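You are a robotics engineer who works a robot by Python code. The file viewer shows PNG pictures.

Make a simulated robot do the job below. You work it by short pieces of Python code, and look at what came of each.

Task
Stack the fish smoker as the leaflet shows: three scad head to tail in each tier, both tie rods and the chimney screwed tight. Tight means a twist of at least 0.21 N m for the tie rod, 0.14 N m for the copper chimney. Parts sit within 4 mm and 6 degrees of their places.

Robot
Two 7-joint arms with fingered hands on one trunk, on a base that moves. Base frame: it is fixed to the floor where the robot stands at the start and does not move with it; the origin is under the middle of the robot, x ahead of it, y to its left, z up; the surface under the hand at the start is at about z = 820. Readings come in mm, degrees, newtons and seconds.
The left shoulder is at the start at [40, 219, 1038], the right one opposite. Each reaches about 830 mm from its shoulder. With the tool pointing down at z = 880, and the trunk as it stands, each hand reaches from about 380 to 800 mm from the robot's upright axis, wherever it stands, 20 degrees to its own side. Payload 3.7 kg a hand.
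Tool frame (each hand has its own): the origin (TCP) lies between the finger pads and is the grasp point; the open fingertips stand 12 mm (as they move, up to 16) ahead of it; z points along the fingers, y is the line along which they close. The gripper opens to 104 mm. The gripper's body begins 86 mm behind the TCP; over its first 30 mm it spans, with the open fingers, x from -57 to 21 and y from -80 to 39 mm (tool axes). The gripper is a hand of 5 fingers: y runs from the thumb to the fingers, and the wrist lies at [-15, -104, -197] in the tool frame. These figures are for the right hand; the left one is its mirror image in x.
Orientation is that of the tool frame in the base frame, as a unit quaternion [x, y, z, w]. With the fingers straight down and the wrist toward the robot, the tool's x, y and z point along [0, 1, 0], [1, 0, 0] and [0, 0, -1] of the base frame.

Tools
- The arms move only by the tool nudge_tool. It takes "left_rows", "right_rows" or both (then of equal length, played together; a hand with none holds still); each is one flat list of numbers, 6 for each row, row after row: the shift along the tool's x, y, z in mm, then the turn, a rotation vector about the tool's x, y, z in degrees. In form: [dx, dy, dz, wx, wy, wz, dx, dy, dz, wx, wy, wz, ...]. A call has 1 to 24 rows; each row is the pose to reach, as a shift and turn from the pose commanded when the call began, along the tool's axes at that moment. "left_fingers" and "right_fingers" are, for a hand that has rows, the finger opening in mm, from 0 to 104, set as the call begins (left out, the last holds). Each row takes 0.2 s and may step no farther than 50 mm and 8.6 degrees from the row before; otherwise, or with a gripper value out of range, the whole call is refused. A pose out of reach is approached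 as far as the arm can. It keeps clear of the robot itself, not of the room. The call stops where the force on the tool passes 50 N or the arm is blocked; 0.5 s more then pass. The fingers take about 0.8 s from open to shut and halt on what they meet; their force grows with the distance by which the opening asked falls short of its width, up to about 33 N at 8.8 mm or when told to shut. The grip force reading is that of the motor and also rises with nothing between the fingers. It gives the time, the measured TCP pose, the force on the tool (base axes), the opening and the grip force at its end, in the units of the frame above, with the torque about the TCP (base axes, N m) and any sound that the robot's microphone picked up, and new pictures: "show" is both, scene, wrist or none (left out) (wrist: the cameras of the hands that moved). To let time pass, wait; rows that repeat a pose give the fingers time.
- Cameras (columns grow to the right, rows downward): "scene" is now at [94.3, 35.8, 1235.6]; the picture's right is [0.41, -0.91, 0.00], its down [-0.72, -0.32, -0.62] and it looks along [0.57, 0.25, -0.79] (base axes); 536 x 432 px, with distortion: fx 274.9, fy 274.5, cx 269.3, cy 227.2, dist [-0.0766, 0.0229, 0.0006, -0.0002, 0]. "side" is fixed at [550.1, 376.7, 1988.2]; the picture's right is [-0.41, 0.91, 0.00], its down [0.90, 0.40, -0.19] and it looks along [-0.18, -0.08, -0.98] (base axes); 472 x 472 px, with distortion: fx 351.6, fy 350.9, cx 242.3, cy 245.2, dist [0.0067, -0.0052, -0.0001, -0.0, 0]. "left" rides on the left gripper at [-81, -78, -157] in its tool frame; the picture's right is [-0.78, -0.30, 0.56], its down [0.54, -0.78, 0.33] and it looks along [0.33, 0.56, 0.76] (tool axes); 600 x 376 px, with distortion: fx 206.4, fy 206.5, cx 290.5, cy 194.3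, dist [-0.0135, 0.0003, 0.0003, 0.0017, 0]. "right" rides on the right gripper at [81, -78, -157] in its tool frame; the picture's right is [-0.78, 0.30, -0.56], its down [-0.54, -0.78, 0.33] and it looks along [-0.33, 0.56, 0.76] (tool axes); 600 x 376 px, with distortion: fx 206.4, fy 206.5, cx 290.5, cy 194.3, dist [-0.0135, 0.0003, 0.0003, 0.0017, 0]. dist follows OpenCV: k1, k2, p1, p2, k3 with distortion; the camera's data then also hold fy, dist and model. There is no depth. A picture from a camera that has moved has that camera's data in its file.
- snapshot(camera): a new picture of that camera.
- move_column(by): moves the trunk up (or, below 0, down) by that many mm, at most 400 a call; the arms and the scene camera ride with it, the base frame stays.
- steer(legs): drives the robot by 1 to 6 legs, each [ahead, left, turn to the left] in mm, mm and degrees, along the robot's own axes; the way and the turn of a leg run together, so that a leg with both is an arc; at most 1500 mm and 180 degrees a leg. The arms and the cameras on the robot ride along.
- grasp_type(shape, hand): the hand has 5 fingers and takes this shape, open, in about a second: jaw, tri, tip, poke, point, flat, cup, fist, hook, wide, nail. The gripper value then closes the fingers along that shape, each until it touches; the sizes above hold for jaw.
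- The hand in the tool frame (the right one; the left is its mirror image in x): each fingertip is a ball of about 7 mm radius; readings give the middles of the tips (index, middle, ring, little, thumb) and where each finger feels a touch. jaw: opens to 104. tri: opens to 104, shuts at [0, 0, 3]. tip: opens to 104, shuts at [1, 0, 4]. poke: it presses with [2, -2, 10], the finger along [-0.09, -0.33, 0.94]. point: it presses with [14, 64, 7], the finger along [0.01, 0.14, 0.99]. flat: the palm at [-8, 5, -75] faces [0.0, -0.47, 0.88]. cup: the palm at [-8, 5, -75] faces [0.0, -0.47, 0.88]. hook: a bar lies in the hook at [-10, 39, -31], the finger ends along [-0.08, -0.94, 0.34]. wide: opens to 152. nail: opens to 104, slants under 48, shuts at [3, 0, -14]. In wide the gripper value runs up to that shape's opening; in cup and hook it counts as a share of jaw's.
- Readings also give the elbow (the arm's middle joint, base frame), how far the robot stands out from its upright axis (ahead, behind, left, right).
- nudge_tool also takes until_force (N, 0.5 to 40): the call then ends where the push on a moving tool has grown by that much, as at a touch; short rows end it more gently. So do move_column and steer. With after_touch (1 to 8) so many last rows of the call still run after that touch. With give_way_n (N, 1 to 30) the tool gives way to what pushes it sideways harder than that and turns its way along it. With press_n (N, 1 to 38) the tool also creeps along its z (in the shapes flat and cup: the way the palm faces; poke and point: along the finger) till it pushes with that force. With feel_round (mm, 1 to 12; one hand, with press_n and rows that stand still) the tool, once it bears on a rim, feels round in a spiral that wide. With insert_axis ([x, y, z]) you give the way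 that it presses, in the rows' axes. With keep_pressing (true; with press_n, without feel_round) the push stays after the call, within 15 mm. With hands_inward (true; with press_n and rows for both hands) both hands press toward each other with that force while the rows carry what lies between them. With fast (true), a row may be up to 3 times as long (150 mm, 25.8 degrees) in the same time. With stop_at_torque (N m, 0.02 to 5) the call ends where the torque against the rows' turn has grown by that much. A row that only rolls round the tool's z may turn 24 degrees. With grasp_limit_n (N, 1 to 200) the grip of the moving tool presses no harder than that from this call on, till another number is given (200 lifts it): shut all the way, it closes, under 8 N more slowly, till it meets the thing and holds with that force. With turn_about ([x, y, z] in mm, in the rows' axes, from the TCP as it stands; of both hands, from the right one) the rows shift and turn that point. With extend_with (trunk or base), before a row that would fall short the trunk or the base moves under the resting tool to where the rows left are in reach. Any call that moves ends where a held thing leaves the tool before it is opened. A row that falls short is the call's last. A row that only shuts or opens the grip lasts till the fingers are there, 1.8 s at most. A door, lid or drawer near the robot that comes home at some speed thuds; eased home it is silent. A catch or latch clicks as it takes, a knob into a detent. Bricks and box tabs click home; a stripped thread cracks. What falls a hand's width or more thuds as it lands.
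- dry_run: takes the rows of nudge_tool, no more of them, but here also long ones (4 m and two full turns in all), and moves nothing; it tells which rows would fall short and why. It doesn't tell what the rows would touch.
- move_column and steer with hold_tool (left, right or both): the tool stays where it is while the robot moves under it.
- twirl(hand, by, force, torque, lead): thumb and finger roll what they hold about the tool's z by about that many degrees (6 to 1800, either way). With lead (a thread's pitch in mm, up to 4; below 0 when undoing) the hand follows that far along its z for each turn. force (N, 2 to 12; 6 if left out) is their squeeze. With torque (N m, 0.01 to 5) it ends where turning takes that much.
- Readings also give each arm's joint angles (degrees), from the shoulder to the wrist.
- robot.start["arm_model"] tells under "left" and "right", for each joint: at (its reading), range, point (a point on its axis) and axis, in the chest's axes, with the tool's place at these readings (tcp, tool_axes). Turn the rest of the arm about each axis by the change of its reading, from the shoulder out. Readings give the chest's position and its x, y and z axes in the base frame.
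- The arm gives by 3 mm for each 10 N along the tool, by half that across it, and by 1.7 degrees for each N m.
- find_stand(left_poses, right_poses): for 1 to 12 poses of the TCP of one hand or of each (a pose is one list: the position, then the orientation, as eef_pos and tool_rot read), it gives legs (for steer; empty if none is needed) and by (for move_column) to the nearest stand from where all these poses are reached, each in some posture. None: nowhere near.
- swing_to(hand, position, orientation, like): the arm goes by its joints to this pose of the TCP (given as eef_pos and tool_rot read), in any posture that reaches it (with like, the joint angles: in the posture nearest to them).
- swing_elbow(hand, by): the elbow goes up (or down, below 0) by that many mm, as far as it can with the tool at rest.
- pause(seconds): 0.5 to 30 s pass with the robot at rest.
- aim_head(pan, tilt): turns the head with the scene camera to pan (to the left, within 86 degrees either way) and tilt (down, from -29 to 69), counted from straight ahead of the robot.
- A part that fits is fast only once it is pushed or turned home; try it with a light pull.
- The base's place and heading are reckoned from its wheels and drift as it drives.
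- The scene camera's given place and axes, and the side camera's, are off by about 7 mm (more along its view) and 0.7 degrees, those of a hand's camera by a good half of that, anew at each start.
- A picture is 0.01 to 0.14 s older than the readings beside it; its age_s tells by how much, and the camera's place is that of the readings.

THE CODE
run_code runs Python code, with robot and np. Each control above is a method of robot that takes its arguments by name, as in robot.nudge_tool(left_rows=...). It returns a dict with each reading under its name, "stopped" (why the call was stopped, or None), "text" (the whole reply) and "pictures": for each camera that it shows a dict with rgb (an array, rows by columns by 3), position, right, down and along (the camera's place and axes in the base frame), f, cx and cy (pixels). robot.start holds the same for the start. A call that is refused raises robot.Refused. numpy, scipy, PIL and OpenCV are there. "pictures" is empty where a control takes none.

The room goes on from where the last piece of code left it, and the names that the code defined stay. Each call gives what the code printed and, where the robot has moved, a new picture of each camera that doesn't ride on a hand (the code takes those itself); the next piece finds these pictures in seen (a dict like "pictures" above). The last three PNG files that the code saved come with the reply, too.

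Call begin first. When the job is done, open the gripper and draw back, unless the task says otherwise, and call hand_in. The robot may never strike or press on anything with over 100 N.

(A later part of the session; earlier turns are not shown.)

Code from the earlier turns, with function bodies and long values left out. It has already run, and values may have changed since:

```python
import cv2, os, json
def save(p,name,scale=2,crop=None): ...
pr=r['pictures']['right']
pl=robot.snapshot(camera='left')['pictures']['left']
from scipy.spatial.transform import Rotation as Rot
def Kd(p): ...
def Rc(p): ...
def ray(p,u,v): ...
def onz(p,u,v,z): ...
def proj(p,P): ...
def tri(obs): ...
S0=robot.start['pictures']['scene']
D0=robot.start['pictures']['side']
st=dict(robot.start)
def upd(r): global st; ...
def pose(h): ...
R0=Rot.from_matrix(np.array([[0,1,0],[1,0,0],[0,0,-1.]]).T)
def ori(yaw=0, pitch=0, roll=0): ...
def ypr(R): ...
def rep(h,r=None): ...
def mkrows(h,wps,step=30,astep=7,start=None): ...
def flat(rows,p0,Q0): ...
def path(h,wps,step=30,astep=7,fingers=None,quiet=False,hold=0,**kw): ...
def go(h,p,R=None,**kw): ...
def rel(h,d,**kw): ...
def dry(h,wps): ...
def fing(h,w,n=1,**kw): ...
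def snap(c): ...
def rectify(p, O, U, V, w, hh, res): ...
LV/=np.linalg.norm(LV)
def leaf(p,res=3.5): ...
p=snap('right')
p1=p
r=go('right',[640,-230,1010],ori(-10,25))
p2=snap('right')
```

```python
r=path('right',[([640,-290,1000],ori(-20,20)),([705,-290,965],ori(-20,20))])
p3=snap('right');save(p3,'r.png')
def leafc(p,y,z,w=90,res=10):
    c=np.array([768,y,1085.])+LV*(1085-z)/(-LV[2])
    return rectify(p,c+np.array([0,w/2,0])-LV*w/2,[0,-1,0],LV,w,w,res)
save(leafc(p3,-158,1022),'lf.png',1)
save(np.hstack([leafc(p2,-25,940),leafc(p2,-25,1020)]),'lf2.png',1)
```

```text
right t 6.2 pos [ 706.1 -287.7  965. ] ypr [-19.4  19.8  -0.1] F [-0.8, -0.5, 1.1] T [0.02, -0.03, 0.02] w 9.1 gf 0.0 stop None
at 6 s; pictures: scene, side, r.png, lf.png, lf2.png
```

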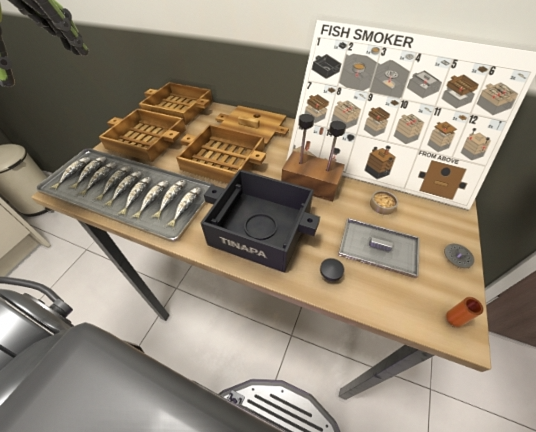

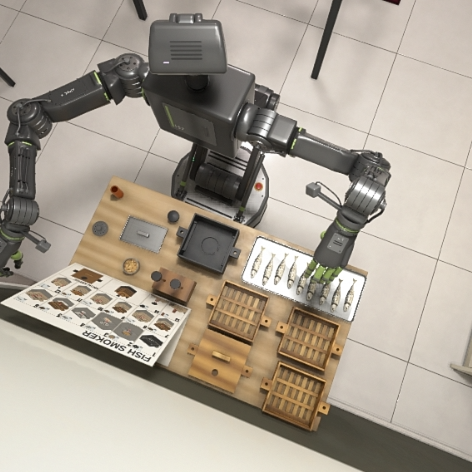

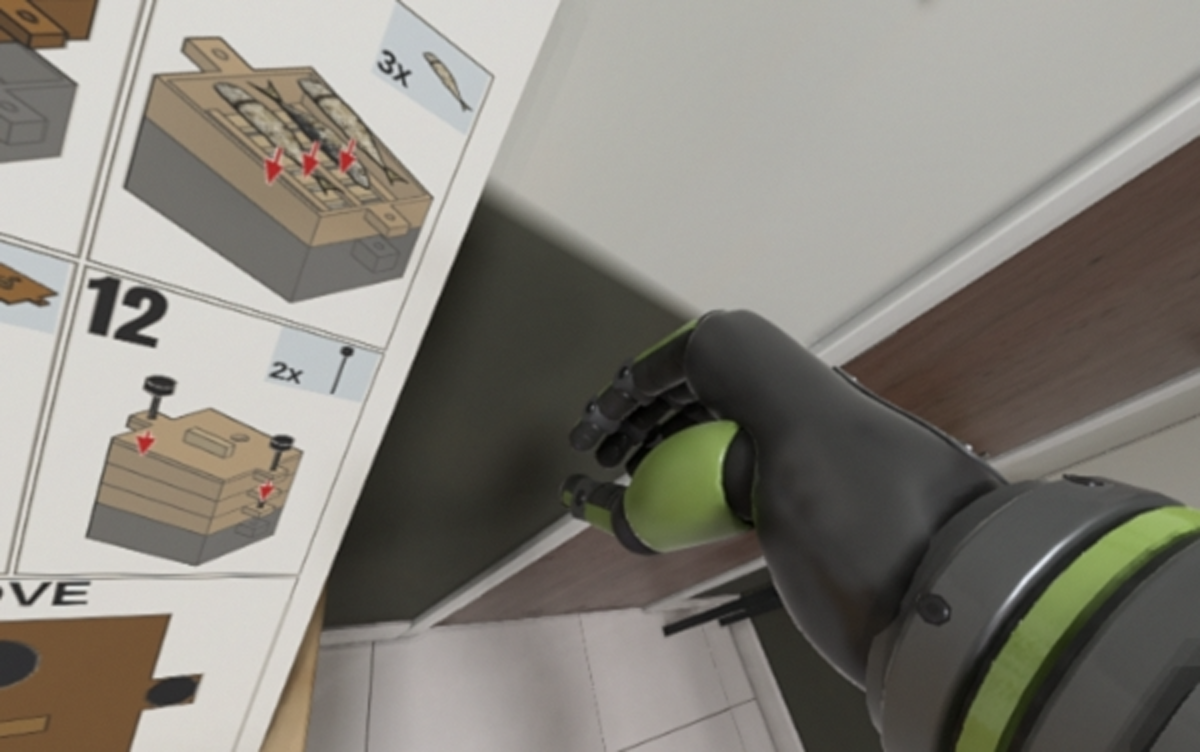

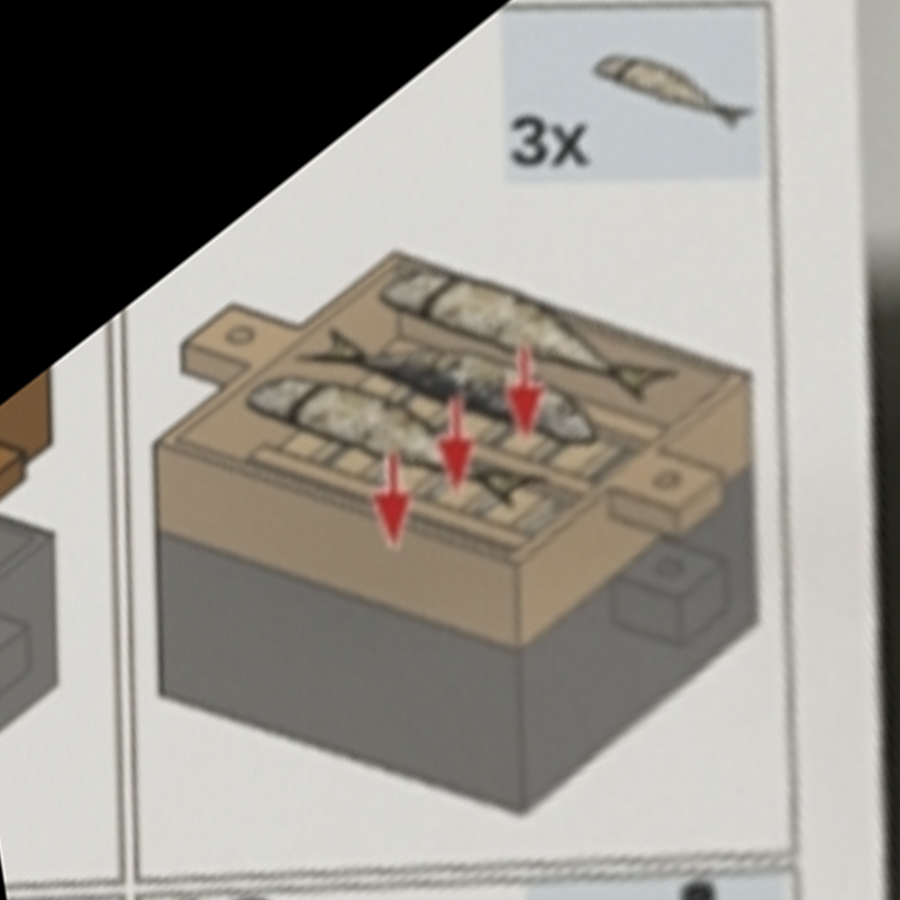

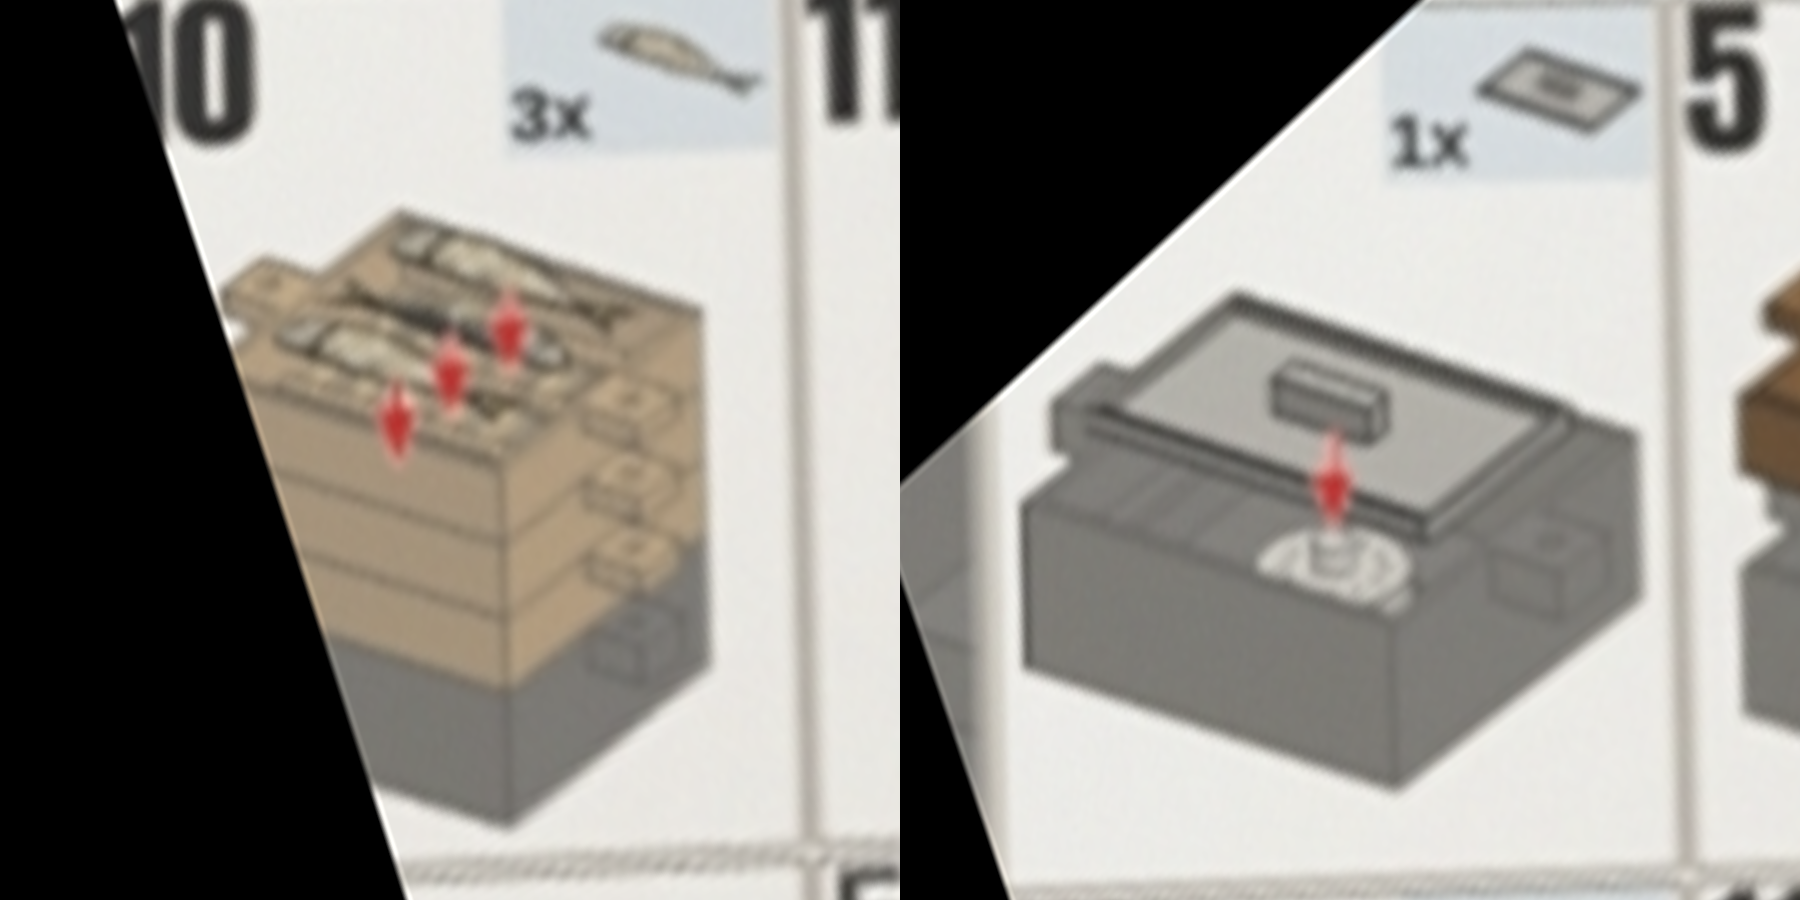

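```python
r=path('right',[([630,-280,1000],ori(-10,25)),([630,-50,1000],ori(-10,25))])
p4=snap('right');save(p4,'r.png')
save(np.hstack([leafc(p4,115,935),leafc(p4,115,1015)]),'lf2.png',1)
save(leaf(p4),'lf.png',1)
```

```text
right t 8.9 pos [630.5 -50.7 999.6] ypr [-10.6  25.1   0. ] F [0.5, -0.2, 0.6] T [0.03, 0.0, -0.03] w 9.1 gf 0.0 stop None
at 9 s; pictures: scene, side, r.png, lf2.png, lf.png
```

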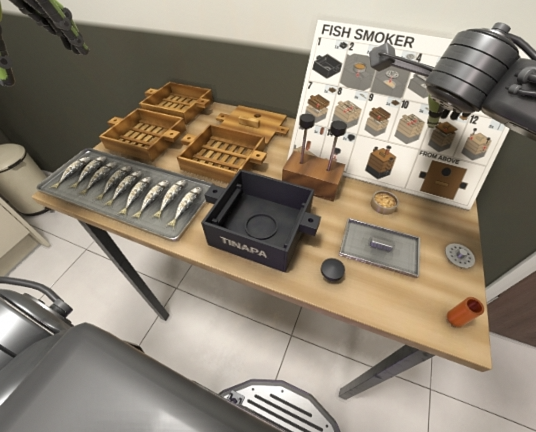

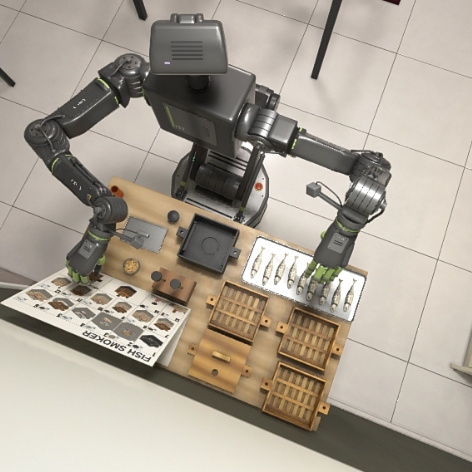

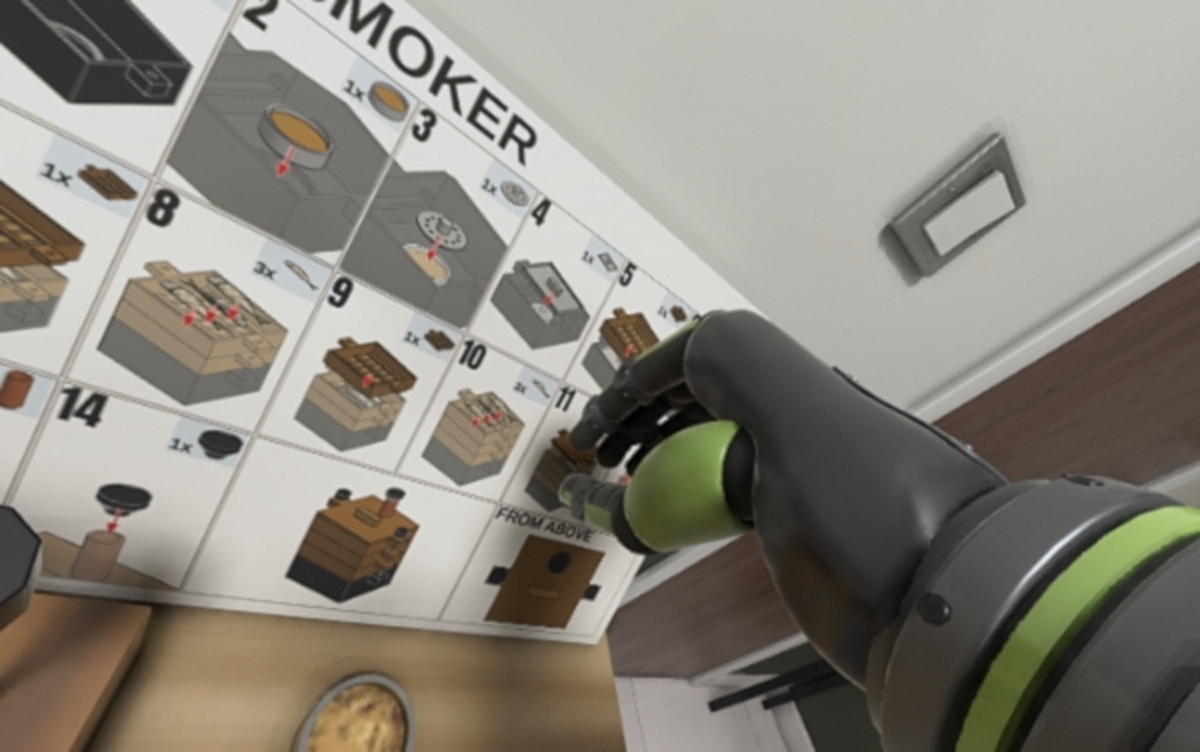

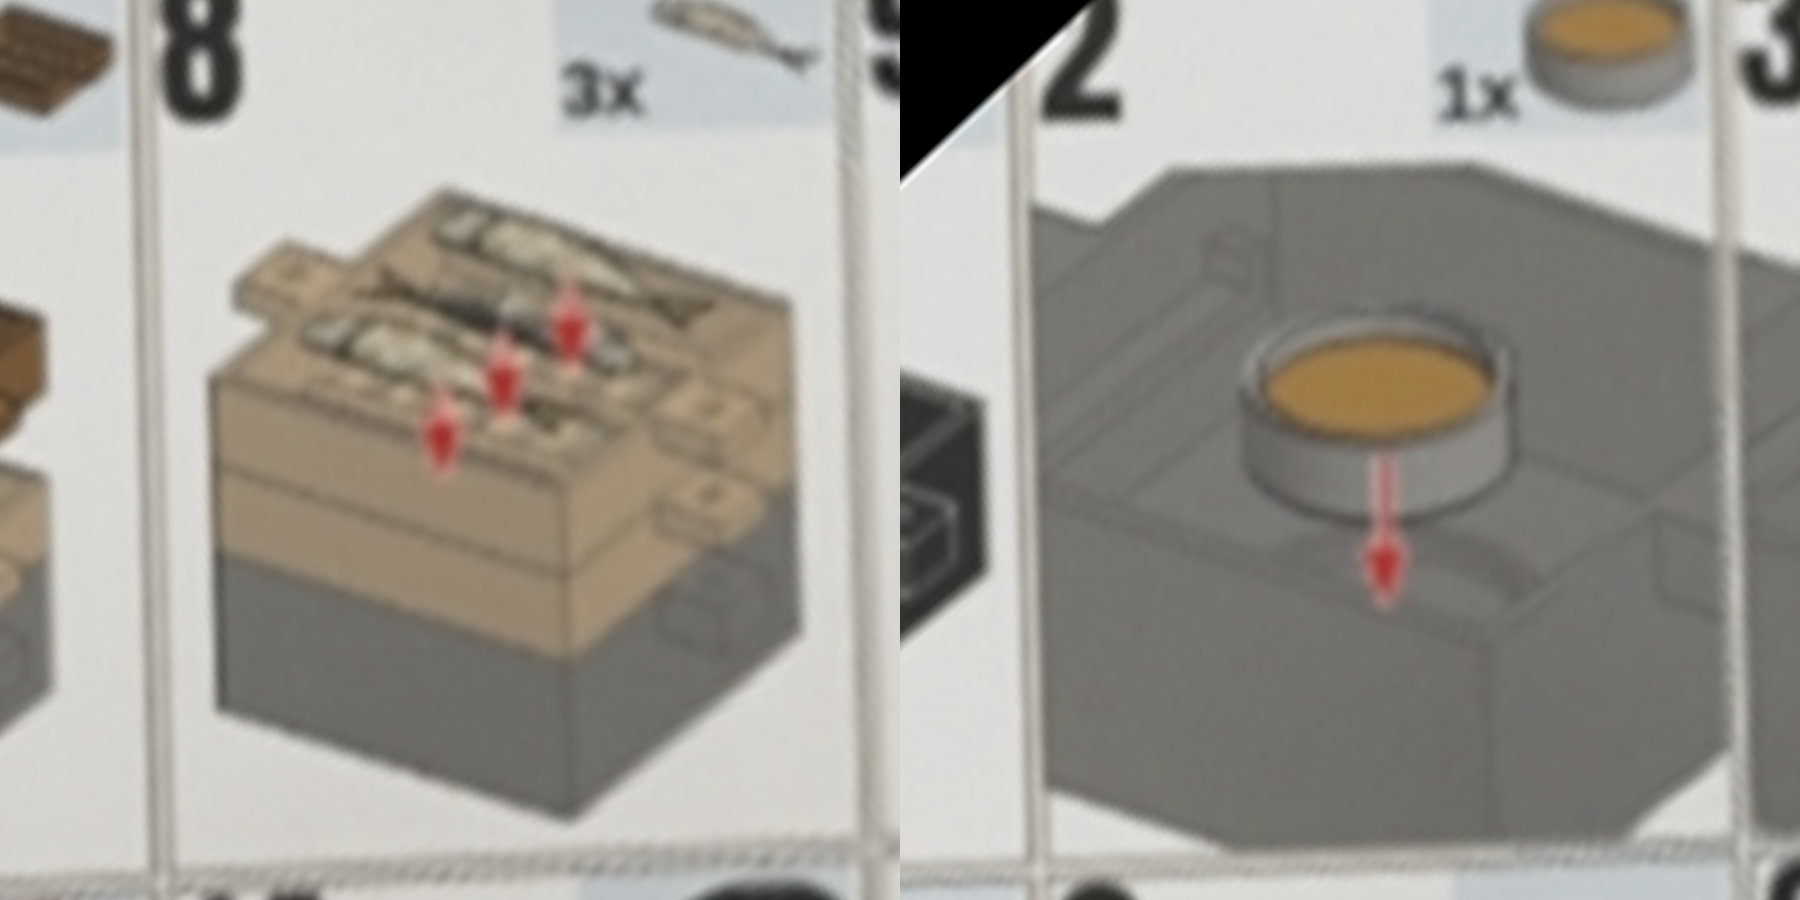

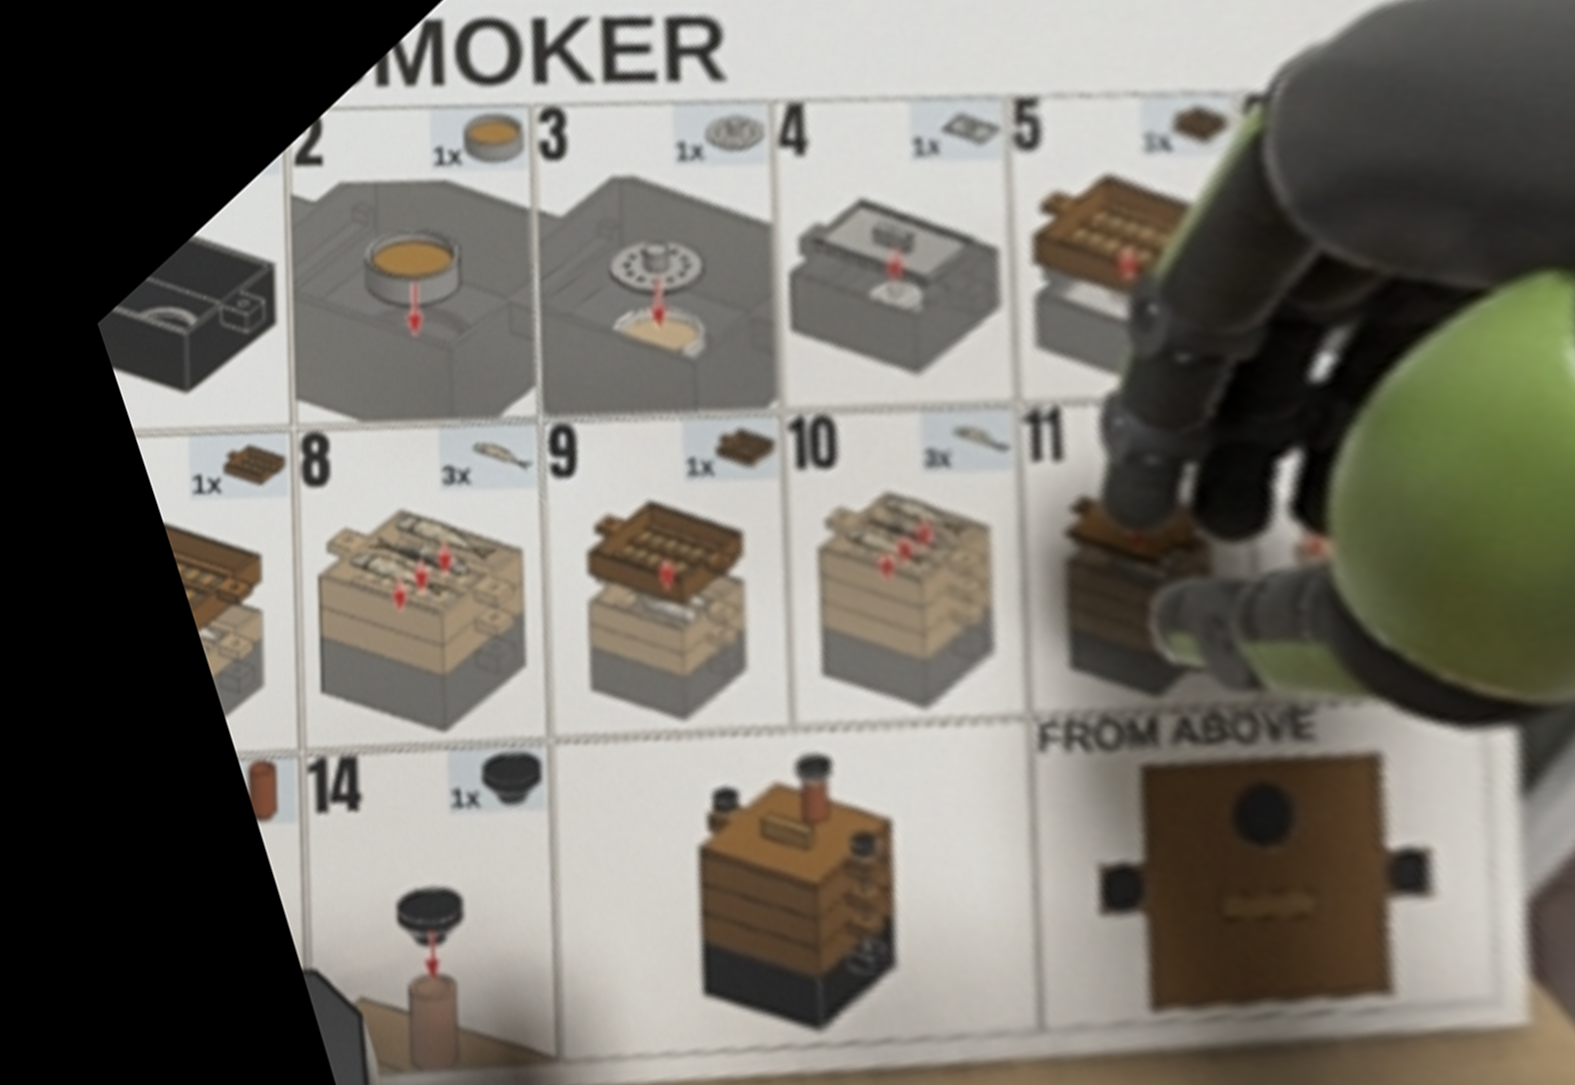

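```python
V=[]
def view(h,n=1):
    upd(robot.pause(seconds=0.5))
    p=snap(h); 
    if n>1:
        acc=np.asarray(p['rgb'],float)
        for i in range(n-1): acc=acc+snap(h)['rgb']
        p['rgb']=(acc/n).round().astype(np.uint8)
    p['tp'],p['tR']=pose(h); p['h']=h; p['tips']=np.array(st[h+'_fingertips']); V.append(p); return p
def mount(p):
    return p['tR'].inv().apply(p['position']-p['tp']), (p['tR'].inv()*Rot.from_matrix(Rc(p))).as_rotvec(degrees=True)
L=[([560,-50,1020],ori(0,10)),([480,-60,980],ori(20,10)),([470,-120,960],ori(-20,10)),([440,-20,1000],ori(-40,5)),([440,40,980],ori(0,10,-15)),([440,120,1020],ori(30,10)),([450,100,1020],ori(55,5)),([470,20,1020],ori(10,25,15))]
for P,R in L:
    go('right',P,R); p=view('right'); print(mount(p), st['right_joint angles'])
ims=[cv2.resize(v['rgb'],None,fx=1,fy=1) for v in V]
save(np.vstack([np.hstack(ims[0:3]),np.hstack(ims[3:6]),np.hstack(ims[6:8]+[ims[0]*0])]),'m.png',1)
```

```text
right t 9.9 pos [ 558.2  -50.9 1021.4] ypr [ 0.6 10.4 -0.2] F [-0.6, 0.8, 0.8] T [0.01, 0.01, 0.01] w 9.1 gf 0.0 stop None
(array([  81.1,  -77.6, -156.6]), array([-38.7,  38.3, 143.6])) [104.0, 24.8, -78.6, 96.0, 60.0, -89.2, 67.9]
right t 11.6 pos [479.8 -60.7 981. ] ypr [19.5  9.6  0.1] F [0.0, 0.2, 0.2] T [0.01, 0.03, -0.02] w 9.0 gf 0.1 stop None
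(array([  83.4,  -78.3, -158. ]), array([-38.8,  38.7, 143.5])) [98.8, 38.1, -75.7, 117.4, 64.9, -80.6, 60.8]
right t 13.6 pos [ 469.8 -120.1  959.7] ypr [-20.   10.4   0.4] F [0.0, 0.4, 0.1] T [0.0, -0.02, 0.02] w 9.0 gf 0.1 stop None
(array([  82.5,  -78.4, -155.1]), array([-38.7,  38.5, 143.6])) [105.3, 33.9, -86.4, 120.9, 60.6, -105.4, 99.8]
right t 16.0 pos [440.3 -17.4 998.8] ypr [-39.6   5.4  -0.1] F [0.2, -0.1, 0.4] T [0.0, 0.0, -0.02] w 9.0 gf 0.1 stop None
(array([  81.8,  -77.6, -156.9]), array([-38.5,  38.5, 143.7])) [126.1, 7.7, -100.0, 99.5, 90.2, -105.6, 123.3]
right t 18.5 pos [440.2  39.8 981.6] ypr [ -0.    9.8 -14.7] F [0.2, 0.2, 0.7] T [0.02, 0.03, 0.0] w 9.0 gf 0.0 stop None
(array([  82.9,  -78.1, -156. ]), array([-38.7,  38.6, 143.6])) [127.2, 3.2, -102.0, 104.2, 78.7, -90.3, 92.5]
right t 21.2 pos [ 439.9  119.5 1018.6] ypr [29.7  9.8 -0.4] F [0.2, 1.1, 0.2] T [-0.03, -0.03, 0.0] w 9.0 gf 0.0 stop None
(array([  82. ,  -77.3, -156.6]), array([-38.6,  38.5, 143.7])) [119.9, 10.3, -91.1, 101.6, 76.1, -68.2, 70.1]
right t 22.8 pos [ 450.4   99.7 1020.1] ypr [55.3  5.4  0.1] F [-0.6, -0.1, -0.2] T [-0.02, 0.01, 0.0] w 9.0 gf 0.1 stop None
(array([  79.9,  -76.8, -156.7]), array([-38.5,  38.6, 143.6])) [111.8, 16.9, -85.3, 94.8, 92.8, -60.7, 29.0]
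right t 25.4 pos [ 469.1   20.6 1020. ] ypr [ 9.9 24.8 15.4] F [0.1, -0.5, -0.5] T [-0.02, 0.01, 0.02] w 9.0 gf 0.0 stop None
(array([  80.9,  -77.7, -157.9]), array([-38.6,  38.4, 143.7])) [114.4, 28.9, -91.8, 123.3, 50.6, -75.4, 103.4]
at 26 s; pictures: scene, side, m.png
```

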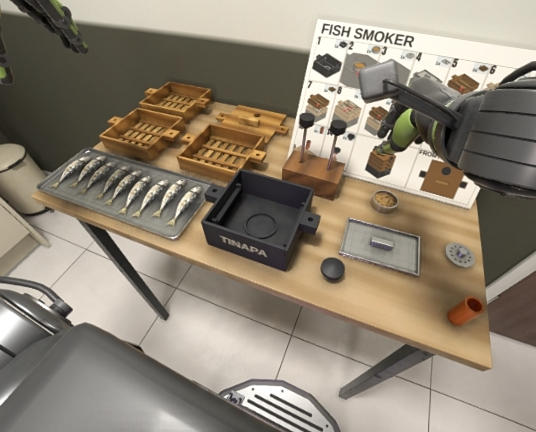

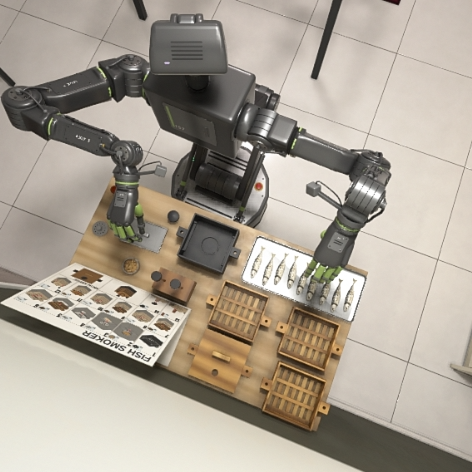

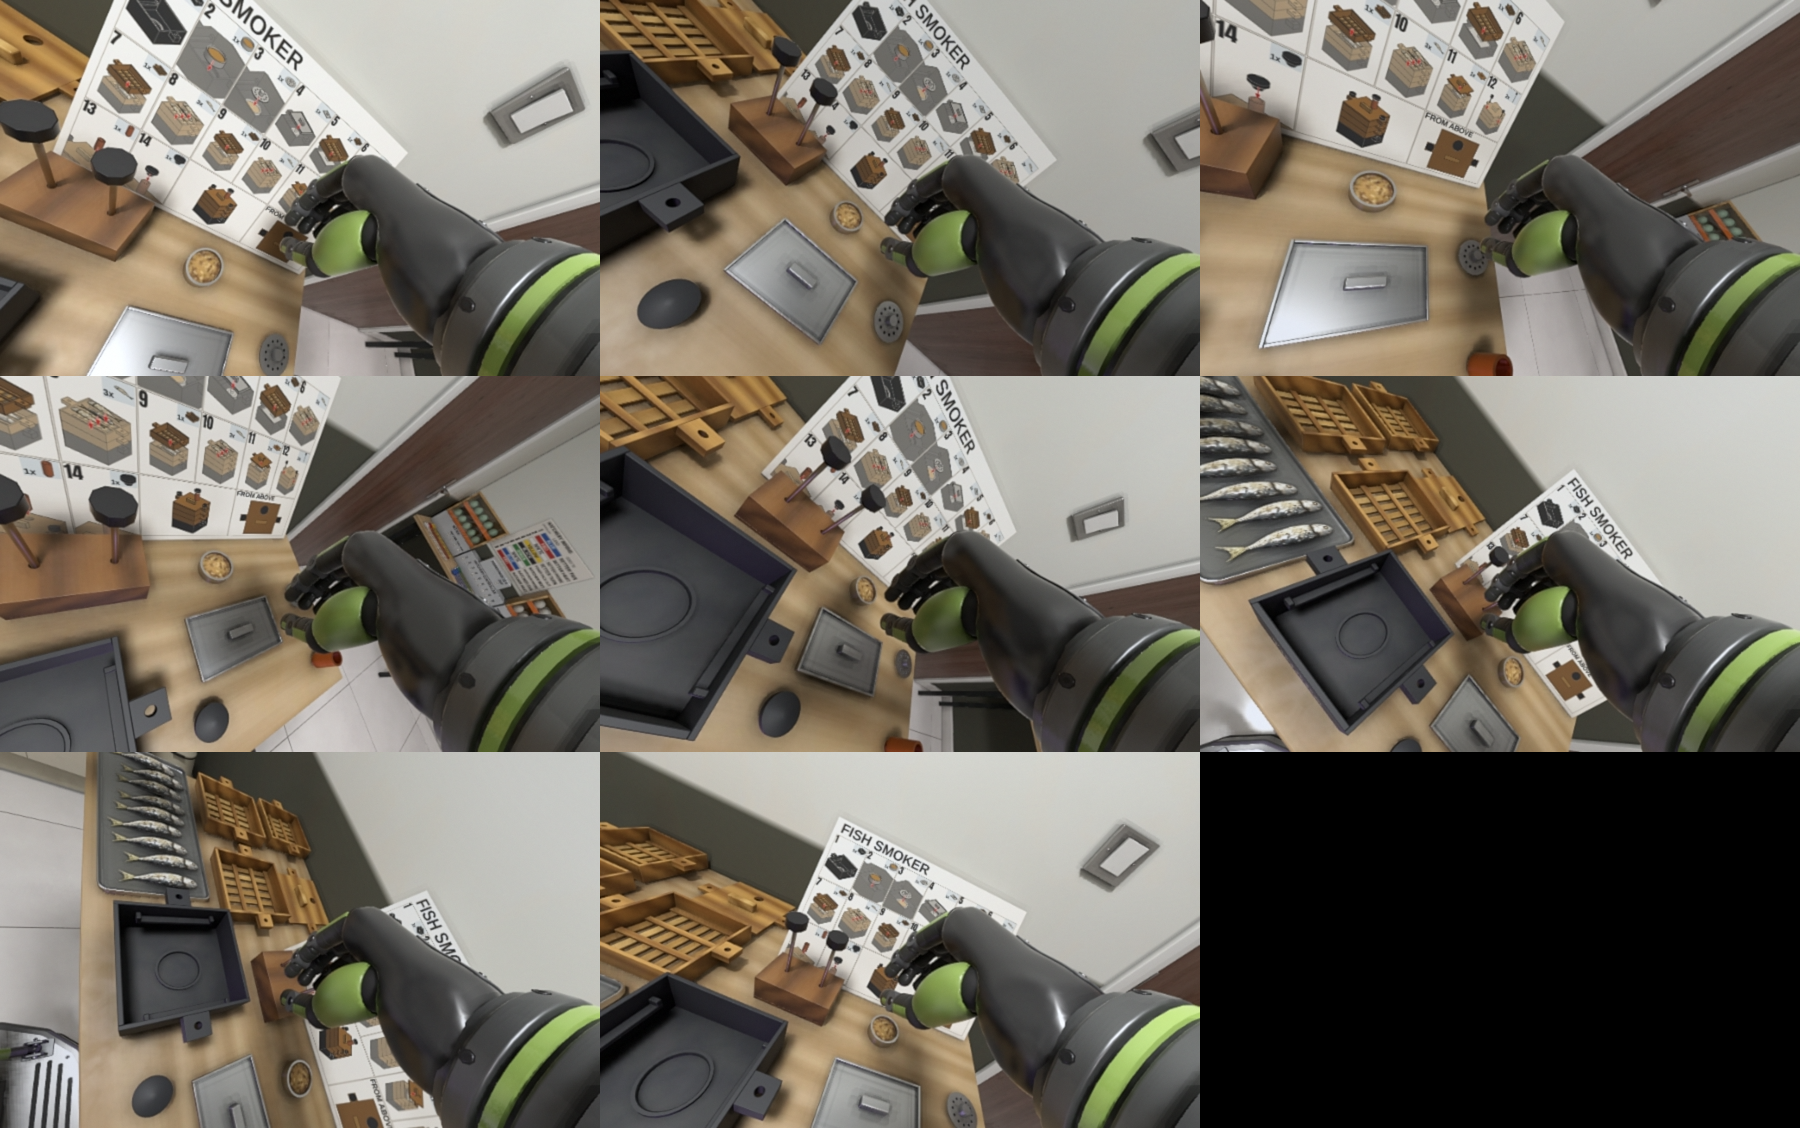

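```python
go('right',[450,-120,1020],ori(0,10)); view('right')
L=[([450,540,1020],ori(0,10)),([470,640,990],ori(-20,10)),([600,680,990],ori(-30,10)),([640,600,1000],ori(0,10)),([600,480,1000],ori(15,10,-12)),([560,380,1020],ori(35,10)),([460,360,1000],ori(0,10,15)),([470,300,1020],ori(-35,10)),([470,400,1020],ori(-55,5)),([480,420,1020],ori(0,25,-10))]
n0=len(V)
for P,R in L:
    go('left',P,R); p=view('left'); print(mount(p), st['left_joint angles'])
ims=[v['rgb'] for v in V[n0:]];ims+=[ims[0]*0]*2
save(np.vstack([np.hstack(ims[i:i+3]) for i in (0,3,6,9)]),'m.png',1)
```

```text
right t 27.4 pos [ 449.9 -122.5 1020.5] ypr [ 0.1  9.8 -0.2] F [0.9, 0.5, 0.0] T [0.02, -0.01, -0.04] w 9.0 gf 0.1 stop None
left t 30.1 pos [ 450.2  538.1 1022.1] ypr [-0.2 10.2  0.2] F [0.9, 0.2, -0.8] T [0.03, 0.01, -0.01] w 103.7 gf 0.1 stop None
(array([ -80.9,  -78. , -158.2]), array([ -38.6,  -38.5, -143.6])) [-14.3, 90.7, 44.4, 90.4, 90.3, -72.9, 0.6]
left t 32.1 pos [469.4 641.2 989.8] ypr [-19.8  10.    0. ] F [-0.7, -0.2, 0.1] T [0.0, 0.0, 0.02] w 103.7 gf 0.0 stop None
(array([ -81.2,  -78.1, -159.2]), array([ -38.3,  -38.5, -143.7])) [-39.5, 107.7, 41.3, 42.6, 137.5, -72.9, -57.4]
left t 33.7 pos [499.7 648.3 988.4] ypr [-22.6  10.3  -0. ] F [-0.2, -0.9, -0.7] T [-0.01, -0.01, 0.01] w 103.7 gf 0.0 stop None
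(array([ -81.2,  -77.4, -158.3]), array([ -38.5,  -38.7, -143.5])) [-65.7, 123.8, 46.8, 6.4, 159.2, -86.5, -72.1]
left t 35.7 pos [584.1 618.1 996.6] ypr [-8.9 10.   0. ] F [-0.6, 0.9, -0.5] T [0.02, -0.02, -0.01] w 103.7 gf 0.1 stop None
(array([ -81.3,  -78.6, -157.9]), array([ -38.7,  -38.4, -143.6])) [-67.5, 131.1, 52.0, 9.8, 149.4, -70.8, -53.6]
left t 37.9 pos [599.1 481.4 999.3] ypr [ 14.7  10.  -12.2] F [-0.2, -0.5, 0.5] T [0.02, 0.02, 0.02] w 103.7 gf 0.0 stop None
(array([ -83.5,  -77.2, -156.8]), array([ -38.8,  -38.3, -143.6])) [-31.5, 129.0, 16.1, 73.4, 127.0, -33.1, 17.3]
left t 39.8 pos [ 561.   378.6 1021.4] ypr [35.4 10.4  0.2] F [0.6, 0.4, 0.4] T [0.02, -0.01, 0.02] w 103.7 gf 0.1 stop None
(array([ -82.1,  -78.6, -156.4]), array([ -38.6,  -38.6, -143.5])) [-24.0, 147.3, 16.6, 95.9, 91.5, -50.6, 79.4]
left t 41.8 pos [459.2 361.2 999.2] ypr [ 0.1 10.2 15. ] F [0.4, 0.0, -0.7] T [-0.01, 0.03, -0.05] w 103.7 gf 0.1 stop None
(array([ -80.7,  -77.2, -158.9]), array([ -38.4,  -38.4, -143.6])) [-5.9, 121.7, 17.1, 122.2, 77.0, -54.7, 47.9]
left t 44.0 pos [ 471.2  300.5 1021.8] ypr [-35.2  10.4  -0.1] F [0.6, 0.1, 0.7] T [0.01, 0.01, 0.0] w 103.7 gf 0.1 stop None
(array([ -82.5,  -77.3, -157.7]), array([ -38.7,  -38.5, -143.6])) [-19.1, 113.2, 33.5, 105.4, 122.5, -49.3, -10.8]
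left t 46.3 pos [ 470.1  399.8 1018.3] ypr [-55.1   4.8  -0.1] F [0.4, 0.3, -0.1] T [-0.05, 0.01, 0.01] w 103.7 gf 0.1 stop None
(array([ -82.7,  -78.5, -159.5]), array([ -38.4,  -38.4, -143.8])) [-31.5, 113.2, 41.0, 78.0, 140.8, -74.4, -52.9]
left t 49.2 pos [ 477.9  420.2 1020.4] ypr [ -0.   25.2 -10.1] F [0.6, 0.2, -0.1] T [0.02, 0.0, 0.0] w 103.7 gf 0.0 stop None
(array([ -81.8,  -77.3, -158.7]), array([ -38.7,  -38.4, -143.5])) [-8.4, 83.7, 35.9, 113.2, 77.6, -57.3, 28.9]
at 50 s; pictures: scene, side, m.png
```

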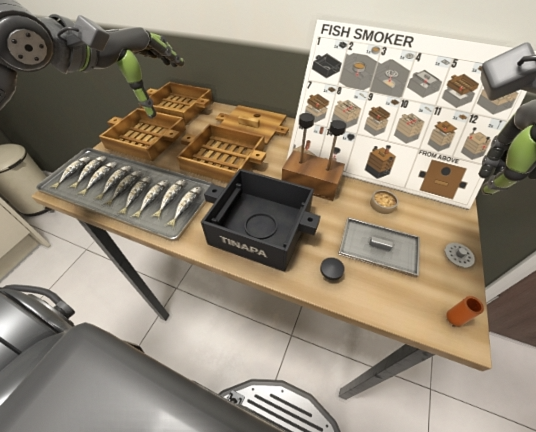

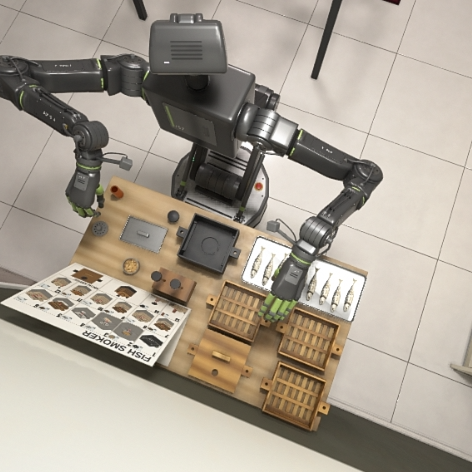

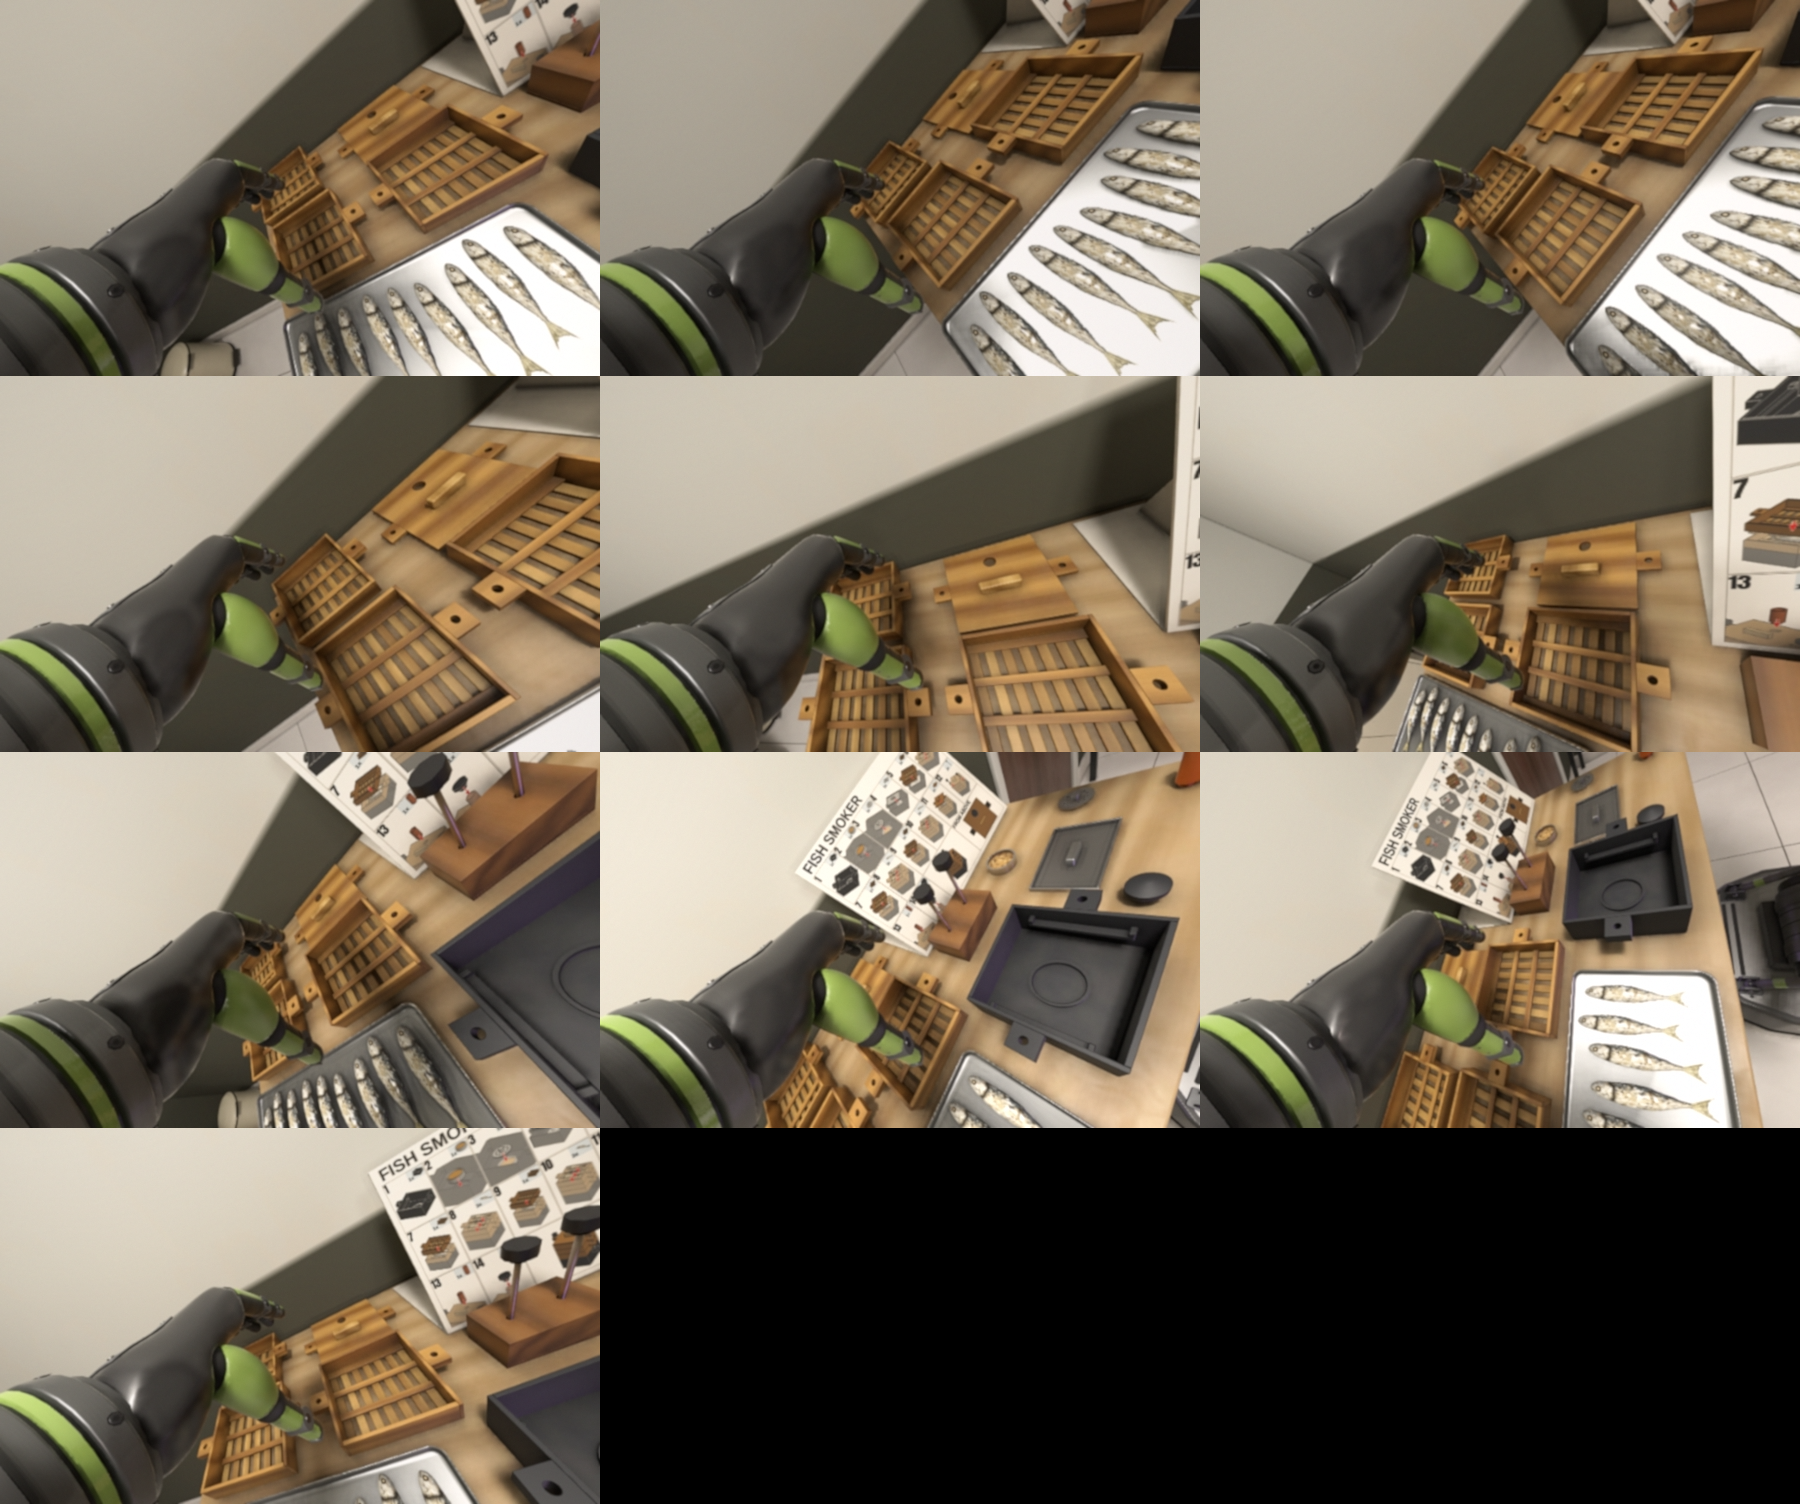

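```python
L=[([500,260,1050],ori(-10,25)),([560,200,1060],ori(5,30,12)),([540,170,1070],ori(20,20,-10)),([520,150,1070],ori(-20,15)),([520,220,1060],ori(-45,20,10)),([500,200,1060],ori(-15,45)),([480,330,1030],ori(-20,10))]
go('left',[478,420,1050],fingers=10)
n0=len(V)
for P,R in L:
    go('left',P,R); p=view('left'); print(mount(p), st['left_joint angles'])
ims=[v['rgb'] for v in V[n0:]];ims+=[ims[0]*0]*2
save(np.vstack([np.hstack(ims[i:i+3]) for i in (0,3,6)]),'m.png',1)
```

```text
left t 50.4 pos [ 479.6  420.2 1050.4] ypr [ -0.1  25.  -10. ] F [0.8, 0.8, -0.8] T [0.01, 0.02, -0.03] w 67.0 gf 0.1 stop None
left t 52.8 pos [ 500.1  261.4 1050.6] ypr [-9.6 25.2 -0.3] F [0.5, 0.4, -0.7] T [-0.01, 0.0, 0.03] w 8.5 gf 0.1 stop None
(array([ -82.3,  -78.6, -157.7]), array([ -38.4,  -38.5, -143.6])) [-20.1, 115.9, 38.5, 121.9, 71.7, -43.7, 56.6]
left t 54.4 pos [ 559.8  196.1 1059.9] ypr [ 4.7 29.9 12.1] F [-0.4, 0.4, -0.6] T [0.02, 0.01, 0.03] w 8.5 gf 0.1 stop None
(array([ -81.7,  -77. , -158.8]), array([ -38.5,  -38.5, -143.6])) [-35.2, 142.2, 50.0, 114.7, 55.7, -62.6, 82.6]
left t 56.4 pos [ 538.8  169.5 1070.6] ypr [ 20.5  19.8 -10. ] F [-0.8, -0.2, 0.0] T [0.04, 0.01, 0.02] w 8.5 gf 0.2 stop None
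(array([ -81.6,  -77.3, -157.4]), array([ -38.5,  -38.7, -143.5])) [-40.9, 141.8, 64.0, 110.7, 69.5, -75.5, 98.3]
left t 58.8 pos [ 519.8  149.9 1069.9] ypr [-19.9  15.3   0.1] F [-0.6, 0.1, 0.1] T [0.0, 0.02, -0.04] w 8.5 gf 0.1 stop None
(array([ -81.5,  -76.8, -160.6]), array([ -38.6,  -38.4, -143.5])) [-43.4, 131.5, 68.3, 107.7, 88.4, -54.0, 44.7]
left t 61.2 pos [ 518.9  220.  1059.1] ypr [-45.   20.2  10. ] F [0.5, -1.1, 1.4] T [0.0, -0.01, -0.03] w 8.5 gf 0.2 stop None
(array([ -80.2,  -76.5, -157.3]), array([ -38.4,  -38.7, -143.5])) [-50.1, 116.1, 71.9, 103.8, 109.7, -45.8, -10.5]
left t 63.5 pos [ 501.1  200.3 1061.8] ypr [-15.3  44.9   0.1] F [0.1, 0.4, 0.1] T [0.01, -0.06, -0.02] w 8.5 gf 0.1 stop None
(array([ -79.9,  -77. , -158.8]), array([ -38.6,  -38.7, -143.6])) [-50.3, 108.4, 67.0, 133.5, 32.9, -45.8, 78.0]
left t 65.6 pos [ 479.4  332.3 1028. ] ypr [-20.   10.   -0.4] F [-0.4, 1.1, -0.3] T [-0.03, 0.03, 0.01] w 8.5 gf 0.0 stop None
(array([ -80.4,  -78. , -157.8]), array([ -38.6,  -38.4, -143.5])) [-36.0, 105.7, 59.2, 106.8, 99.7, -60.8, 12.7]
at 66 s; pictures: scene, side, m.png
```

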